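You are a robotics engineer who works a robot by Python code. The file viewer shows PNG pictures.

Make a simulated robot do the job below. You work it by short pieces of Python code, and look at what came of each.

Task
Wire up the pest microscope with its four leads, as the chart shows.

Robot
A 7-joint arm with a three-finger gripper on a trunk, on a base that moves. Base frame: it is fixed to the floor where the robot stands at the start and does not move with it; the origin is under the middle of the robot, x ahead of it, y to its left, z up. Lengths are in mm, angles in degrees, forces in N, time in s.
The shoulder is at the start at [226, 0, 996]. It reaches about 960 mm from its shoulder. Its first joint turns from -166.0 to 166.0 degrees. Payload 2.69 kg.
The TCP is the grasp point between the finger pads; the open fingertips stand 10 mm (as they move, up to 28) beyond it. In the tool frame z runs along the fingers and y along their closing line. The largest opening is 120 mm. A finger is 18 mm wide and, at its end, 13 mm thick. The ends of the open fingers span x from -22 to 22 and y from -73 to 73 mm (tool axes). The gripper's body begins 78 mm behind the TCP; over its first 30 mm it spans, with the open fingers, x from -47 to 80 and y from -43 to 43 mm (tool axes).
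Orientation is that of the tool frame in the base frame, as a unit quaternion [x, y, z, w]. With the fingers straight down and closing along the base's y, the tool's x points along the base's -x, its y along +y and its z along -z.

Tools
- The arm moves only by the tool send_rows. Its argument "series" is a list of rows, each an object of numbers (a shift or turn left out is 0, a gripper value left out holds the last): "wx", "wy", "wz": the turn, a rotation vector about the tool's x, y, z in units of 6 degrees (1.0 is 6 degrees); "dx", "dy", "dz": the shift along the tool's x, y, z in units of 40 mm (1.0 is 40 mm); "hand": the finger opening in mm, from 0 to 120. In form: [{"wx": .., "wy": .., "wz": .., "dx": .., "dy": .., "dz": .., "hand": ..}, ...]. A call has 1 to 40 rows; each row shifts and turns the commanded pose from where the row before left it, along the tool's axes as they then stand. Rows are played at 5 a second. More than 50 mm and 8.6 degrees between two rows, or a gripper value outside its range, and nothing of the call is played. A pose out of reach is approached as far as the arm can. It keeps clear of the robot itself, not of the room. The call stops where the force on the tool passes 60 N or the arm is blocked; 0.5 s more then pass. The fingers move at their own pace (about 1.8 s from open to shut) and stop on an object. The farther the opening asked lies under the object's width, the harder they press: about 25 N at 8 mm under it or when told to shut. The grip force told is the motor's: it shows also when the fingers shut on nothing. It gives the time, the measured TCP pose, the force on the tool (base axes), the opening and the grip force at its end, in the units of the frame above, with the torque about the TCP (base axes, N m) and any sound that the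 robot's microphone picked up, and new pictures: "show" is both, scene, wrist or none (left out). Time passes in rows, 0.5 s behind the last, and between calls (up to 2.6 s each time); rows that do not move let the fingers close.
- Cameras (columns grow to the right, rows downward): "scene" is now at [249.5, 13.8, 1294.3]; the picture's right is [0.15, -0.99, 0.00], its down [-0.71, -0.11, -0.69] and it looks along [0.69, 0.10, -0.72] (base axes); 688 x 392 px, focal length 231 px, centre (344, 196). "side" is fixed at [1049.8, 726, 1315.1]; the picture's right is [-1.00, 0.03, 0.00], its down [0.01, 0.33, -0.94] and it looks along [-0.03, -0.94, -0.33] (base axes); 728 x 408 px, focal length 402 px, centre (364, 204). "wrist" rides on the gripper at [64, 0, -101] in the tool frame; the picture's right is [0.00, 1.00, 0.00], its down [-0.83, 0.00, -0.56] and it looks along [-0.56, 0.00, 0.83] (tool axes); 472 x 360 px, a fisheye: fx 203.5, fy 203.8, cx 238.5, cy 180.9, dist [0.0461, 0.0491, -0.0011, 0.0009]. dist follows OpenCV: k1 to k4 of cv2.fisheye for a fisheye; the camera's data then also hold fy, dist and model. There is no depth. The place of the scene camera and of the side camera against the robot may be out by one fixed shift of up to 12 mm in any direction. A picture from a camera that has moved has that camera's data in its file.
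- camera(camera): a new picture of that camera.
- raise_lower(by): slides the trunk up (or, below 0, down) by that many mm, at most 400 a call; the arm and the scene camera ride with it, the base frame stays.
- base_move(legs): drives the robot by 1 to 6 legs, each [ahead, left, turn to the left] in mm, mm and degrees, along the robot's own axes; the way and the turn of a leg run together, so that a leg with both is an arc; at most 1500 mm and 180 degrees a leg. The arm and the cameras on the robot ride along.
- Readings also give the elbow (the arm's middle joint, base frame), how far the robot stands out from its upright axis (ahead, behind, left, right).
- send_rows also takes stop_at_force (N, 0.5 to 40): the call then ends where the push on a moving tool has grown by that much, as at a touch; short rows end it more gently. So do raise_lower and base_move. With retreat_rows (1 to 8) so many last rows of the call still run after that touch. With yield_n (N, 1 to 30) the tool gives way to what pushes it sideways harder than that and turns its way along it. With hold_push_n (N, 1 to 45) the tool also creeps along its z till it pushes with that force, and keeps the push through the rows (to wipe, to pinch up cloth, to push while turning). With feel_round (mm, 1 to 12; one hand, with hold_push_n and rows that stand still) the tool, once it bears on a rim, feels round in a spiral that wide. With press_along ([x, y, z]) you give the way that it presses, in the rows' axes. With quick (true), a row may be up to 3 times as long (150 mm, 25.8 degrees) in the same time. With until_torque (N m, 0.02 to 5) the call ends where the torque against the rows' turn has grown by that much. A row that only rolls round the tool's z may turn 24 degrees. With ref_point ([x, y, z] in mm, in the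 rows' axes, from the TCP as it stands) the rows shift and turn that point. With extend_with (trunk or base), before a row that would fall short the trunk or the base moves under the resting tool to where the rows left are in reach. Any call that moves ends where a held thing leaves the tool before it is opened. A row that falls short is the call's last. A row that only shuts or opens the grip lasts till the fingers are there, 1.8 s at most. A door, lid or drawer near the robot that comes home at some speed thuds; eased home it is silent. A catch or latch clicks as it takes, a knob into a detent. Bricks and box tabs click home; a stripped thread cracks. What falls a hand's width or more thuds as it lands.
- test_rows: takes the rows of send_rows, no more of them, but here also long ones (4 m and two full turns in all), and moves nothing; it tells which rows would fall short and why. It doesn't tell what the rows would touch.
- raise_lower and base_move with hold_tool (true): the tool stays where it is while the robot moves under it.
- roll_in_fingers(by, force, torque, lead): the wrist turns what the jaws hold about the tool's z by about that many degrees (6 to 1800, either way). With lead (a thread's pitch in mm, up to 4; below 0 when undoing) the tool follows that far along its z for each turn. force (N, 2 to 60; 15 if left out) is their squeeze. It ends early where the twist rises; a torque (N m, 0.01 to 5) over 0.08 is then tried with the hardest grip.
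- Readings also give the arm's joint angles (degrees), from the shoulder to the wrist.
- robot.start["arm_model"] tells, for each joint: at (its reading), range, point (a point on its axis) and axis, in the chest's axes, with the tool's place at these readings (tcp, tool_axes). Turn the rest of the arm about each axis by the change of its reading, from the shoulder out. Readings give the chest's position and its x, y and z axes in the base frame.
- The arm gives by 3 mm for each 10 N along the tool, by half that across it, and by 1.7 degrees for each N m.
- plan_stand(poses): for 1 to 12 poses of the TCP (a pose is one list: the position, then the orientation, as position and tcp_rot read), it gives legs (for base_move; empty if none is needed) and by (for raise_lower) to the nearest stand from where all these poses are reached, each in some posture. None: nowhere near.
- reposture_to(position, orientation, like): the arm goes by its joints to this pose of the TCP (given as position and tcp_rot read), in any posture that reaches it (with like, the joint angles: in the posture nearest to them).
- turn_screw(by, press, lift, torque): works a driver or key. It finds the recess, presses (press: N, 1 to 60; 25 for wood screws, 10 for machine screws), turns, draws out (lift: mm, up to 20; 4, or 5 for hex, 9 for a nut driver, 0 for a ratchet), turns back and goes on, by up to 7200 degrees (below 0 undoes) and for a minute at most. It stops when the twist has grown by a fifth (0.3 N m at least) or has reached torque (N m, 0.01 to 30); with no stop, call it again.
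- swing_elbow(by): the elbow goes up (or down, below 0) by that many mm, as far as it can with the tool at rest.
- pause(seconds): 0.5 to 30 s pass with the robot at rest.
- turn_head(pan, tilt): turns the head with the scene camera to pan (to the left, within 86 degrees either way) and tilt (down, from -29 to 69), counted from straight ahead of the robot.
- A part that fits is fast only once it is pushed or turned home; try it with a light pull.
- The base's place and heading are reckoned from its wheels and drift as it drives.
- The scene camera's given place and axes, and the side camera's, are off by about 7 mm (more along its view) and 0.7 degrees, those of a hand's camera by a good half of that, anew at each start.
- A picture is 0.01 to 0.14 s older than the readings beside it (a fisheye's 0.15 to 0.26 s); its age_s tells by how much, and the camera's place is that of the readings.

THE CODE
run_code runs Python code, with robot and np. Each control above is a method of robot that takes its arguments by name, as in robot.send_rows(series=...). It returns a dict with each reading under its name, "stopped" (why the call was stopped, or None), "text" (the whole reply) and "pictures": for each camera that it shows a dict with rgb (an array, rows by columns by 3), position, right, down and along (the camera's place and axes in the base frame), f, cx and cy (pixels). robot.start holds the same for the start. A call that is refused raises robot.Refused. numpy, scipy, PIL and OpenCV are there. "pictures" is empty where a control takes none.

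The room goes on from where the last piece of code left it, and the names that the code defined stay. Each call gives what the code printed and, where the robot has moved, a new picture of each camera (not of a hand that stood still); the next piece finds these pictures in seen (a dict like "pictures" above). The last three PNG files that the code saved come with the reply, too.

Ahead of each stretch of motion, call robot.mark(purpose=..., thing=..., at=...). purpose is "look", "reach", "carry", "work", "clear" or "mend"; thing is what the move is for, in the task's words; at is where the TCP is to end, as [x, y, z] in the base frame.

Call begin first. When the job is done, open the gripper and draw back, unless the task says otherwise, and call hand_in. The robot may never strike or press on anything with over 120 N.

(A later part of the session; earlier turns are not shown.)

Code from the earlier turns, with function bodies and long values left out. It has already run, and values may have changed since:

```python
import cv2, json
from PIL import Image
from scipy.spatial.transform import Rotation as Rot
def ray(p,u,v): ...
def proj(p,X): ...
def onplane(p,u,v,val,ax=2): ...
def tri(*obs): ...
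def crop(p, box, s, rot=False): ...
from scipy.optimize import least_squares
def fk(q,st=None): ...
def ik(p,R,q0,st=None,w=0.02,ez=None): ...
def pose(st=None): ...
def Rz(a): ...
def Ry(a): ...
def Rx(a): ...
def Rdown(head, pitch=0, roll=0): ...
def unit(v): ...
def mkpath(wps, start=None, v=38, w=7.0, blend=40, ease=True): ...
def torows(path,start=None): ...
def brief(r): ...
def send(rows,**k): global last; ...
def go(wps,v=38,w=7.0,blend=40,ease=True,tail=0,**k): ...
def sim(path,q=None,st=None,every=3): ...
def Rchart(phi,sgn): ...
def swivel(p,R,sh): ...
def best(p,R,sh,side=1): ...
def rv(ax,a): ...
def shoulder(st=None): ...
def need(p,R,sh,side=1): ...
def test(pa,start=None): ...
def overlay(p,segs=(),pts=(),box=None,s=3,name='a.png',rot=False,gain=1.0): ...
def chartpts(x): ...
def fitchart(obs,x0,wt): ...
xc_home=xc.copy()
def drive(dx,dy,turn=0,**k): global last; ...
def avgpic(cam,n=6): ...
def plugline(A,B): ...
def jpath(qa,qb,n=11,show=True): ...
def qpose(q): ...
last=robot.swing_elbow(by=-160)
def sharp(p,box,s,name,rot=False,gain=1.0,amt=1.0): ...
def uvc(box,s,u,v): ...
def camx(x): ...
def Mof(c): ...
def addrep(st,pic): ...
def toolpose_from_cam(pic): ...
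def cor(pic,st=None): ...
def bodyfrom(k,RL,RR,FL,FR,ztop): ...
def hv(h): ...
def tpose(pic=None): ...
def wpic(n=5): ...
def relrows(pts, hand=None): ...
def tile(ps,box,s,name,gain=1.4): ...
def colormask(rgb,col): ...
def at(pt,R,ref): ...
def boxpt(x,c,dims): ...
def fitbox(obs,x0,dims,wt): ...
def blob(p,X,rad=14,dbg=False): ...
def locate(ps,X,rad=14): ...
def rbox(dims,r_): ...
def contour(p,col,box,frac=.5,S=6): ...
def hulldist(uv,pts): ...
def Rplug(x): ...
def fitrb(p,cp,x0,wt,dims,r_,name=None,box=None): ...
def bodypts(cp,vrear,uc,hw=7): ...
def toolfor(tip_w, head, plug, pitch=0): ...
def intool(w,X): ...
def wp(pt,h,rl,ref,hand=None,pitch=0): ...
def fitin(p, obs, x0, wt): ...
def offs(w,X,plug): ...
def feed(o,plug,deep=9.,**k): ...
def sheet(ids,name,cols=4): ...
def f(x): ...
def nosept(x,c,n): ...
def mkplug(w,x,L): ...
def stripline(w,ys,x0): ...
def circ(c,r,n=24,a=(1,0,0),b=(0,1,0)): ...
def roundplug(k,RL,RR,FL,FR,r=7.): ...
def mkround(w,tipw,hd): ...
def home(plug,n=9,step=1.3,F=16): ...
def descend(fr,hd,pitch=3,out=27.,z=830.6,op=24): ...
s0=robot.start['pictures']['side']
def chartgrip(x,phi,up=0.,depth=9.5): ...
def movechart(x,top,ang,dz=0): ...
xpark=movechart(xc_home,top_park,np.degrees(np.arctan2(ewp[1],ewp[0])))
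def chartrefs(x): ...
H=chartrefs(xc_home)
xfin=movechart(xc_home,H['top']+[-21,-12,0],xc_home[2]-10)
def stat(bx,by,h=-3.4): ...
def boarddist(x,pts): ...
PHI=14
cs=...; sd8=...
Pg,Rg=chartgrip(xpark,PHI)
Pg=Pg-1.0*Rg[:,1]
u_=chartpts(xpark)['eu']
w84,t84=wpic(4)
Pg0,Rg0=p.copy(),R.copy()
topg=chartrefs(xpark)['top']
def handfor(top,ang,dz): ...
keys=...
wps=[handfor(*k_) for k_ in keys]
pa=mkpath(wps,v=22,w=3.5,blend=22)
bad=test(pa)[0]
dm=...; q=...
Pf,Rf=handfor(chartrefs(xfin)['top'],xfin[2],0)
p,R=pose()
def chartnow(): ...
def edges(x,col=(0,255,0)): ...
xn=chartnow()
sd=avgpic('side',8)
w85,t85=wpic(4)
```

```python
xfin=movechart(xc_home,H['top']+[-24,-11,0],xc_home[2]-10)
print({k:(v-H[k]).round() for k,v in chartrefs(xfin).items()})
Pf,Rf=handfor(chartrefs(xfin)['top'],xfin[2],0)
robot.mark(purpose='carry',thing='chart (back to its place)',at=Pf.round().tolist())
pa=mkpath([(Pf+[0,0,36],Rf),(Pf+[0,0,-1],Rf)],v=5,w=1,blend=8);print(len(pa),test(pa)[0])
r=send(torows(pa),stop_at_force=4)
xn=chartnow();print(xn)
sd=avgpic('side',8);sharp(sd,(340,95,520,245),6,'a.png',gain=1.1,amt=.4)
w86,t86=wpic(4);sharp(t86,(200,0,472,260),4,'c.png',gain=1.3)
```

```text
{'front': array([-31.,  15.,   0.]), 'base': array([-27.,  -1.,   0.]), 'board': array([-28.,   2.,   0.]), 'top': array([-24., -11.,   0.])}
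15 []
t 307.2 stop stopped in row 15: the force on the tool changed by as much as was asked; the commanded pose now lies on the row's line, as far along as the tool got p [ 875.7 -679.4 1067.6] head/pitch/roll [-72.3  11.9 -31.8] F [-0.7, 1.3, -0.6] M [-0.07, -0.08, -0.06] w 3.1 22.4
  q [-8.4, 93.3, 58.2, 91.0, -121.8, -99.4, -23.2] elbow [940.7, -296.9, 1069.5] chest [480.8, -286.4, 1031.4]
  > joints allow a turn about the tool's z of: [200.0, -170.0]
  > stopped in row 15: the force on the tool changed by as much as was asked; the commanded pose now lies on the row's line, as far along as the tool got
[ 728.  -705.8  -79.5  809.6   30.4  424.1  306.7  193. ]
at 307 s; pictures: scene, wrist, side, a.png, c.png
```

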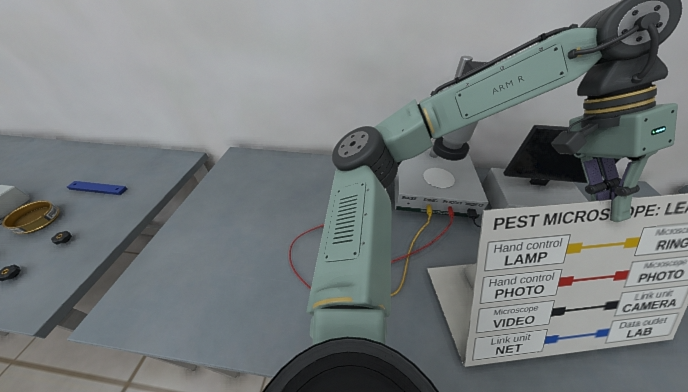

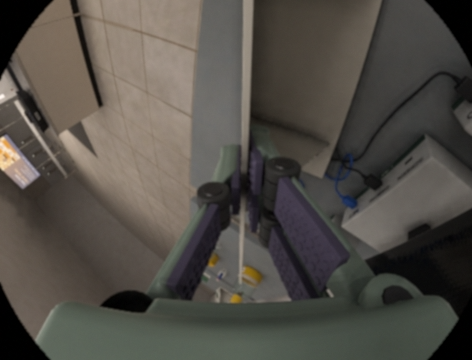

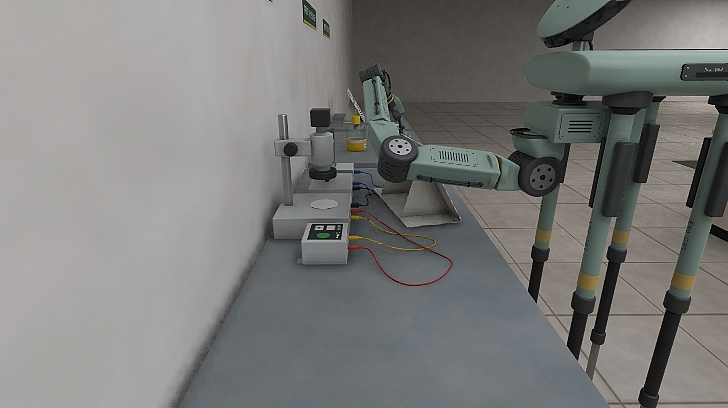

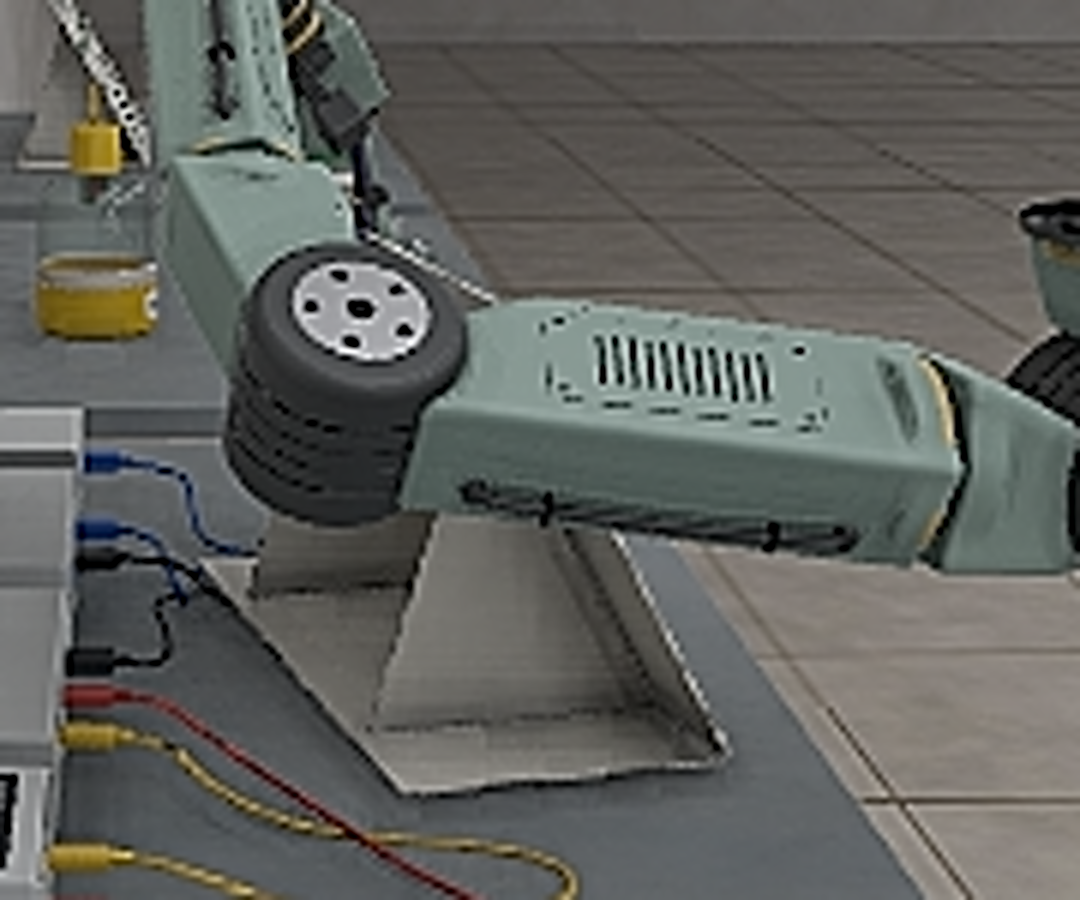

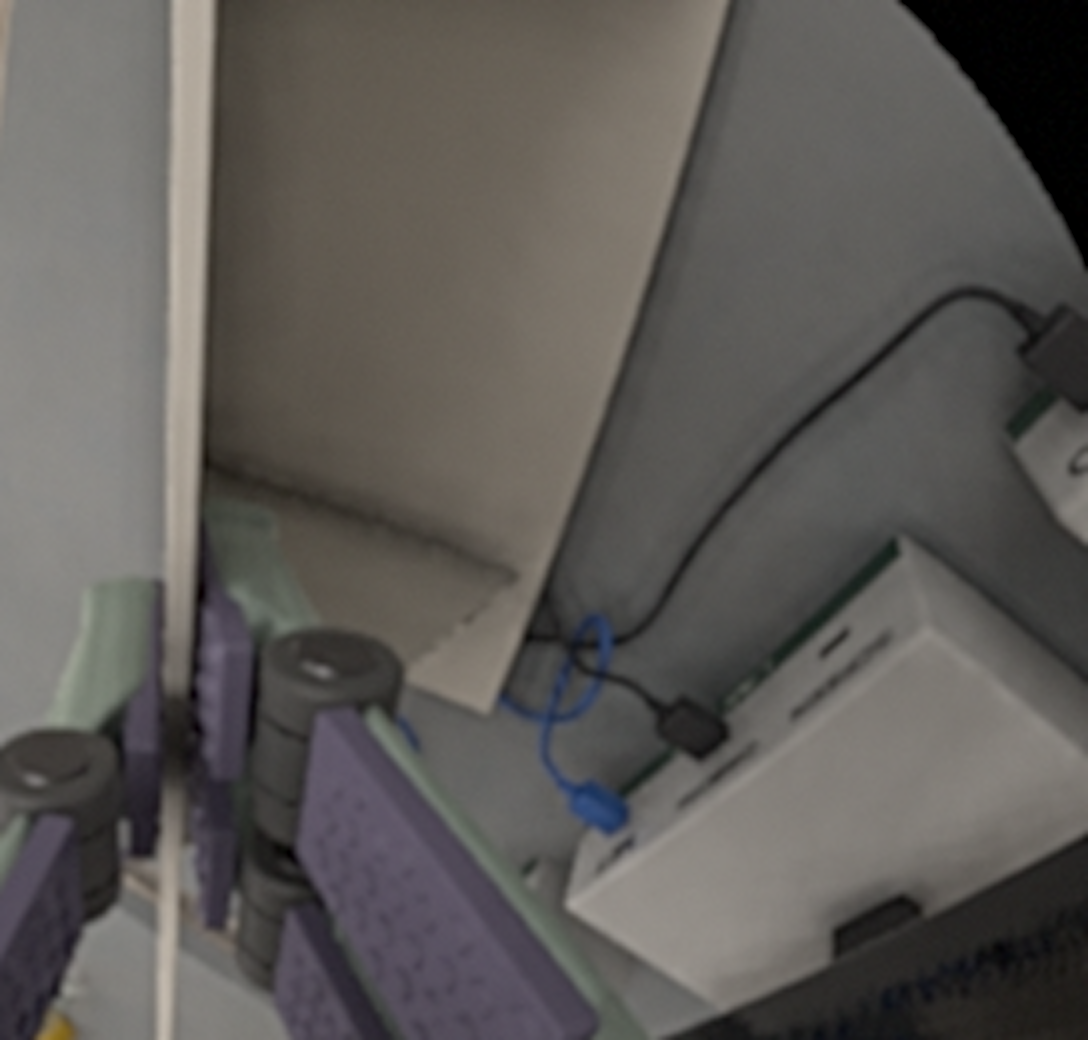

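```python
p,R=pose()
e_=chartpts(xn)['ew'];u_=chartpts(xn)['eu'];n_=np.cross(e_,u_)
Rt_=Rot.from_rotvec(n_*np.radians(0.8)).as_matrix();print('left end dz',(Rt_@(-212*e_))[2])
r=go([(p+[0,0,-2.5],Rt_@R)],v=1.5,w=.5,ease=False,stop_at_force=7)
robot.mark(purpose='clear',thing='chart',at=(p+u_*85).round().tolist())
send([{'hand':40}])
w87,t87=wpic(4);sharp(t87,(100,0,472,330),3,'c.png',gain=1.3)
```

```text
left end dz -2.553544851218587
t 308.0 stop None p [ 876.  -680.2 1063.6] head/pitch/roll [-71.5  12.6 -31.9] F [-1.2, 3.0, 1.8] M [-0.16, -0.03, -0.12] w 3.1 23.0
  q [-8.9, 92.8, 58.2, 91.7, -121.3, -98.7, -23.5] elbow [939.7, -294.3, 1067.7] chest [480.8, -286.2, 1031.5]
  > joints allow a turn about the tool's z of: [200.0, -170.0]
t 309.9 stop None p [ 875.6 -679.6 1062.9] head/pitch/roll [-71.5  12.6 -32.3] F [0.1, 0.0, 0.3] M [0.0, 0.01, 0.01] w 39.8 0.2
  q [-8.9, 92.5, 58.1, 91.7, -121.4, -98.7, -23.4] elbow [939.3, -296.4, 1064.2] chest [480.9, -286.5, 1031.5]
  > mean force: [-0.26, 0.28, -0.44]
  > joints allow a turn about the tool's z of: [200.0, -170.0]
at 310 s; pictures: scene, wrist, side, c.png
```

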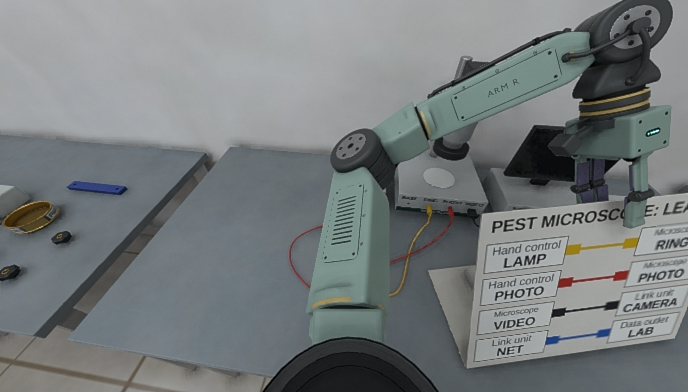

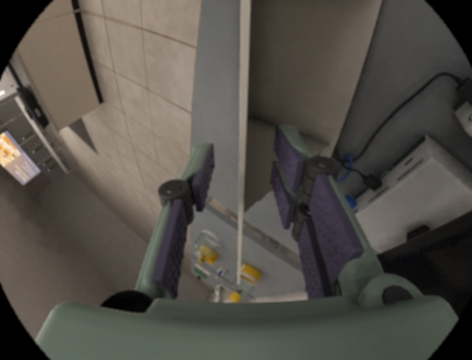

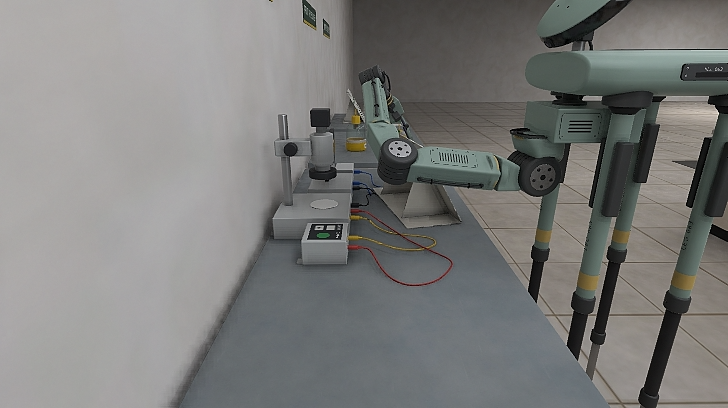

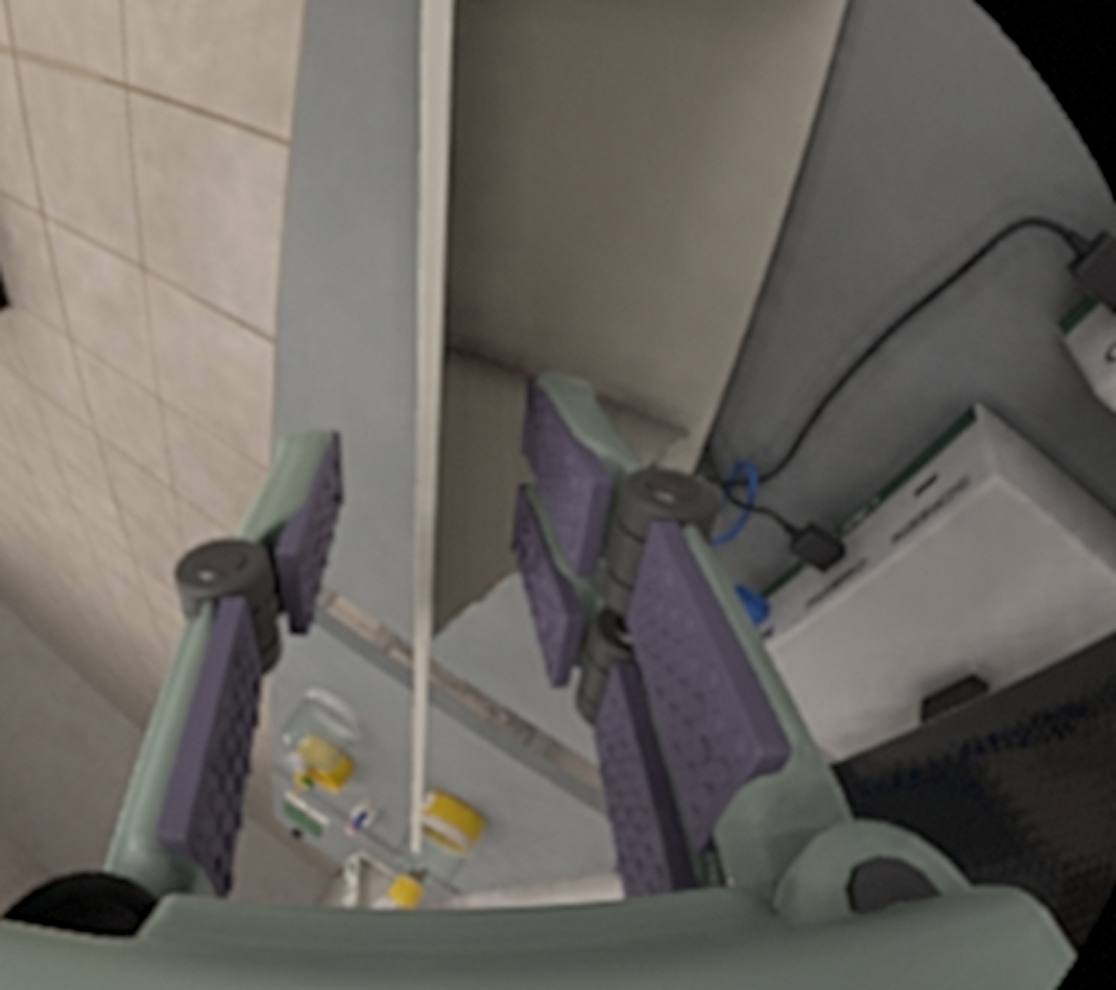

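```python
p,R=pose()
Pe=np.array([840,-440,1175.]);Re=Rdown(-55,4,-12)
pa=mkpath([(p+u_*82,R,44),(Pe,Re,60)],v=32,w=5,blend=25);bad=test(pa)[0];print(len(pa),bad)
q=np.array(last['joint angles'],float);dm=999
for x in pa:
    q,e,er,pts=ik(x[0],x[1],q);dm=min(dm,boarddist(xn,pts).min())
print(dm,q.round(),pts[3].round(),pts[5].round())
if not bad and dm>100:
    robot.mark(purpose='clear',thing='chart',at=Pe.tolist())
    send(torows(pa))
    sd9=avgpic('side',10);sharp(sd9,(340,95,520,245),6,'a.png',gain=1.1,amt=.4)
    w88,t88=wpic(6);sharp(t88,(0,0,472,360),3,'b.png',gain=1.3)
    sc9=avgpic('scene',8);sharp(sc9,(270,100,688,392),3,'c.png',gain=1.1)
```

```text
13 []
147.0 [ -41.  110.   41.  107. -139. -114.  -42.] [ 857. -115. 1180.] [ 871. -399. 1405.]
t 312.9 stop None p [ 838.3 -440.5 1175.1] head/pitch/roll [-53.8   4.1 -11.2] F [0.5, 0.3, 0.1] M [-0.03, -0.01, -0.02] w 59.9 0.1
  q [-40.7, 110.4, 40.9, 107.4, -138.1, -114.4, -42.9] elbow [862.5, -116.7, 1179.3] chest [481.4, -286.7, 1030.8]
  > joints allow a turn about the tool's z of: [210.0, -140.0]
at 313 s; pictures: scene, wrist, side, a.png, b.png, c.png
```

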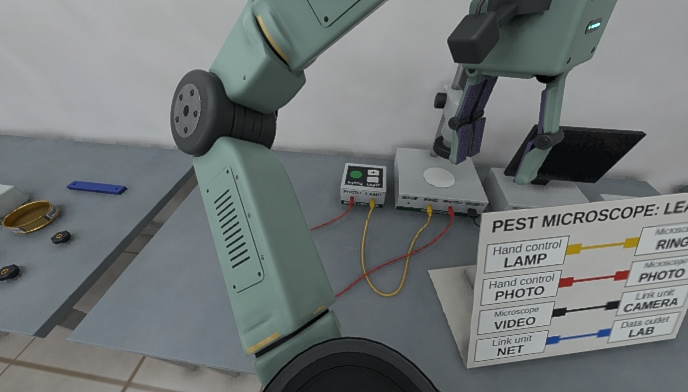

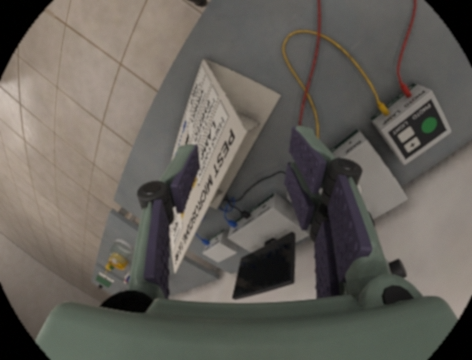

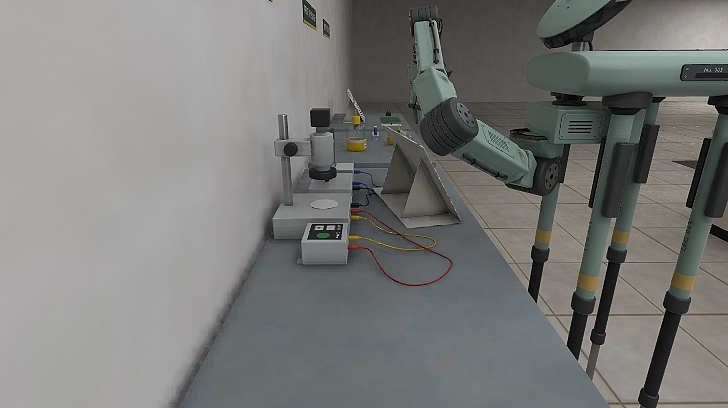

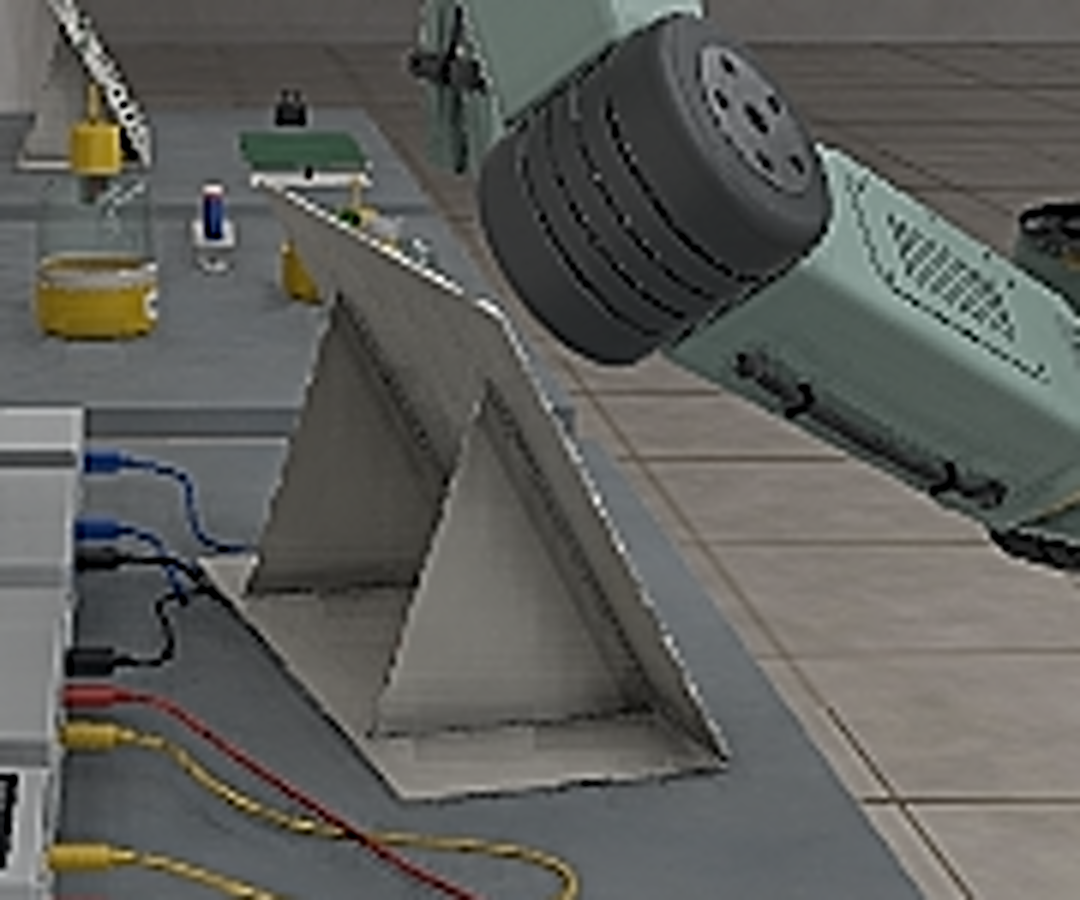

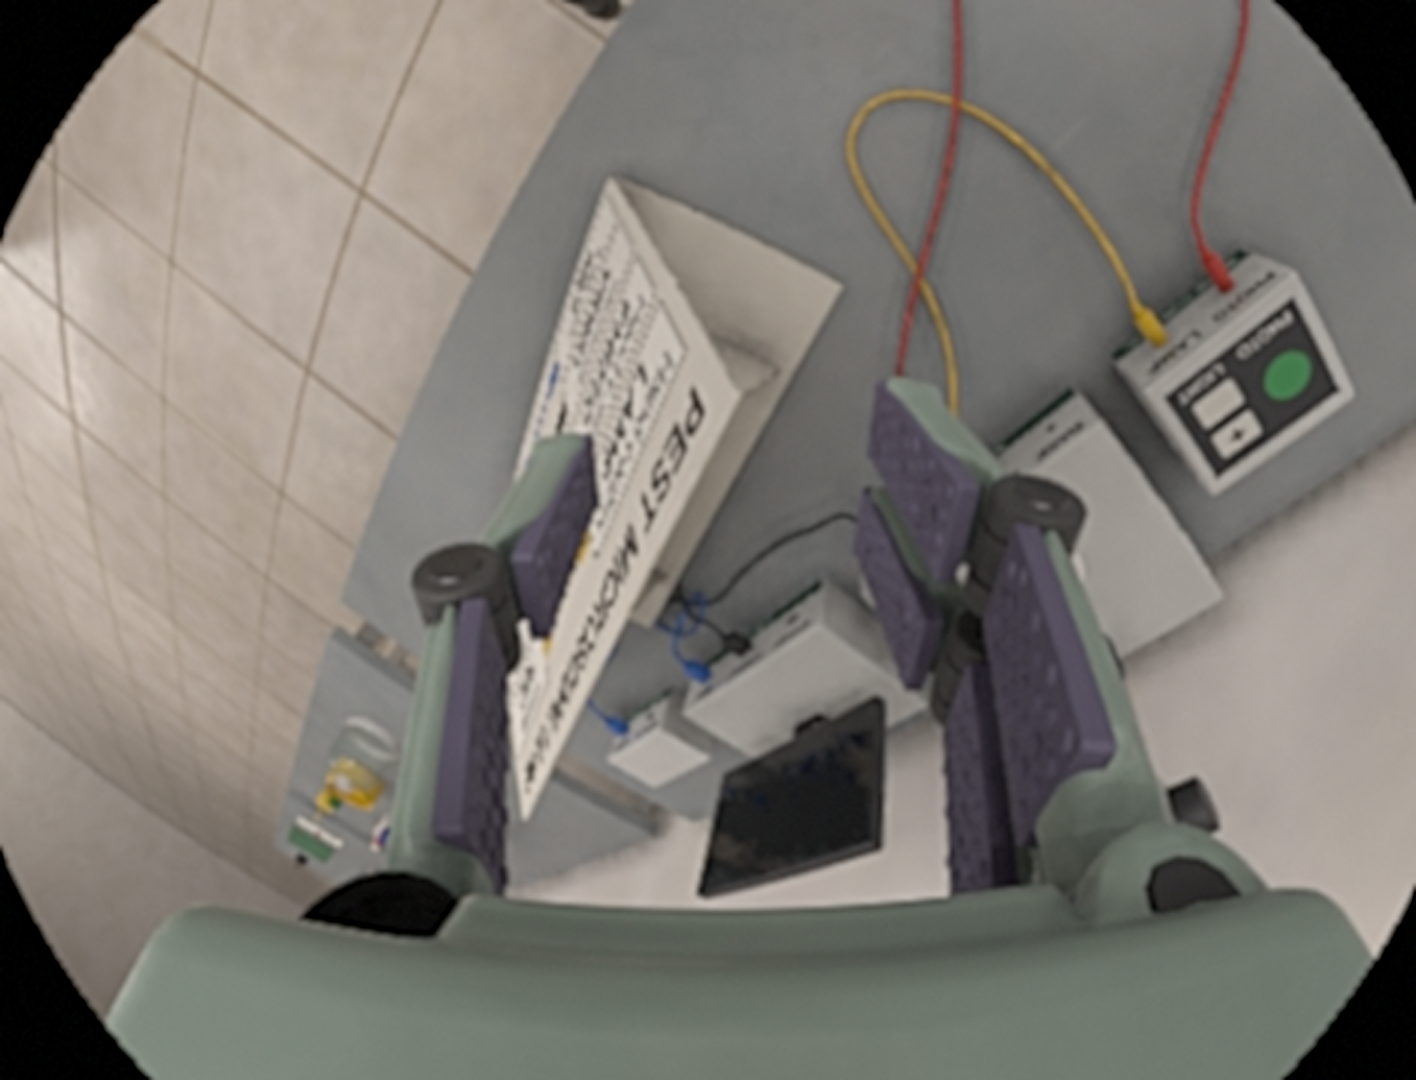

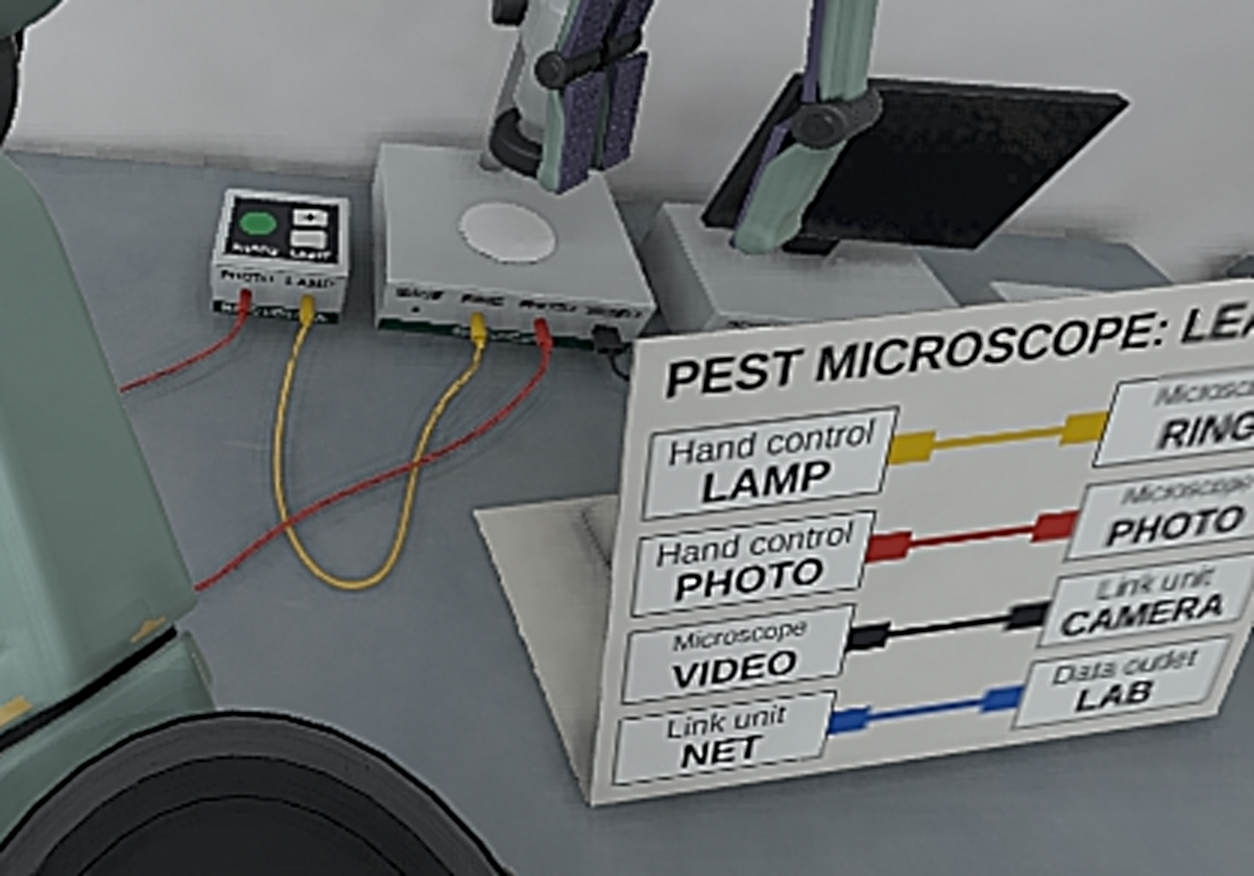

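```python
ka=crop(s0,(340,95),6);kb=crop(sd9,(340,95),6)
st_=dict(TR=(167,193),TL=(517,315),BL=(720,747),KL=(432,809),KR=(114,587));nw=dict(TR=(252,180),TL=(500,315),BL=(730,762),KL=(402,800),KR=(198,561))
C0=chartpts(xc_home);O=chartrefs(xc_home)['base']
bias={k_:np.array(ka(*v)[1:])-proj(s0,C0[k_]) for k_,v in st_.items()}
def tf(x,P): return Rot.from_rotvec(np.radians(x[3:6])).as_matrix()@(P-O)+O+x[:3]
def f(x): return np.concatenate([proj(sd9,tf(x,C0[k_]))+bias[k_]-np.array(kb(*v)[1:]) for k_,v in nw.items()]+[[2*(tf(x,C0['BL'])[2]-C0['BL'][2]),1*(tf(x,C0['KL'])[2]-C0['KL'][2]-1)]])
s_=least_squares(f,np.array([-27,0,4,0,0,-10.]));print(s_.x.round(1),s_.fun.round(1))
for k_,v in H.items(): d=tf(s_.x,v)-v;print(k_,d.round(),'%.0f mm'%np.linalg.norm(d))
A=np.hstack([cv2.resize(x['rgb'][165:260,335:385],None,fx=10,fy=10,interpolation=cv2.INTER_CUBIC) for x in (sd8,sd9)]);Image.fromarray(A).save('a.png')
```

```text
[-26.8  -3.3   3.5  -0.7  -0.4  -9.8] [ 0.8 -0.4 -0.1 -0.1 -0.9  0.   0.8  0.2 -0.6  0.5  0.1 -0.2]
front [-31.  12.   3.] 34 mm
base [-27.  -3.   4.] 27 mm
board [-29.   2.   3.] 29 mm
top [-26.  -9.   4.] 28 mm
at 313 s; pictures: a.png
```

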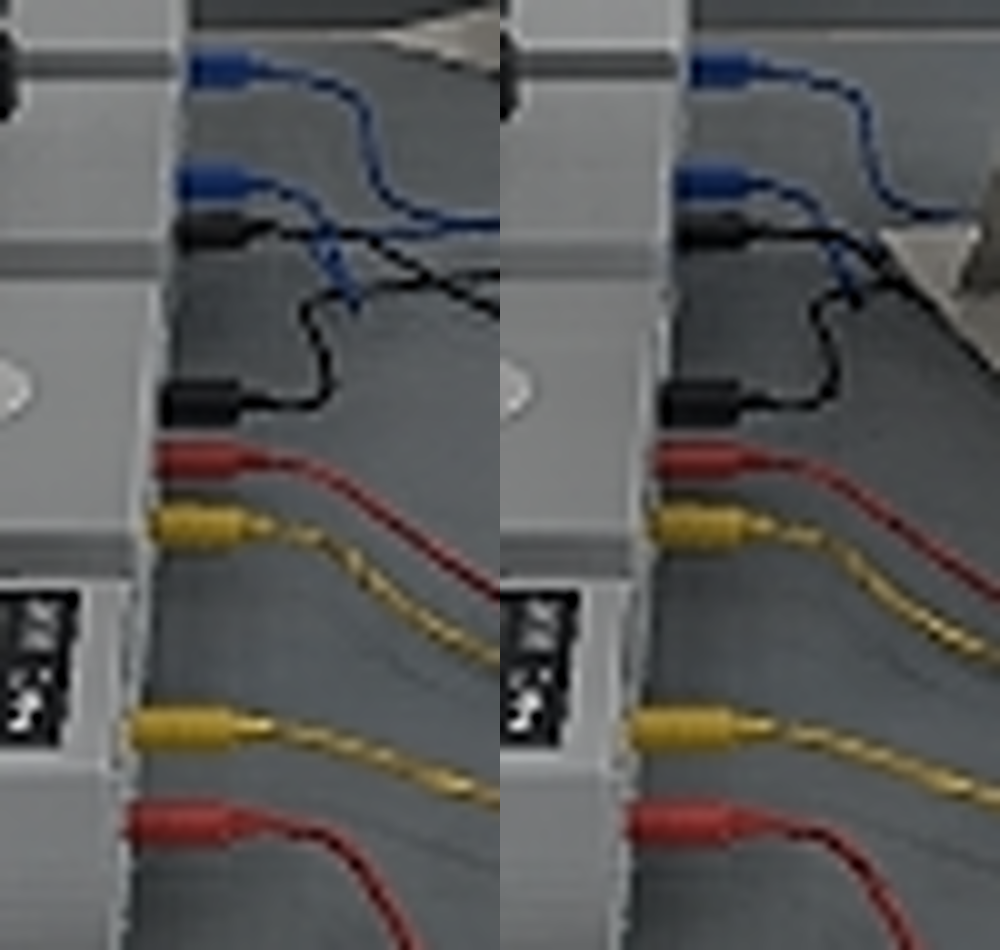

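Request:
hand_in()

```text
Handed in.
```

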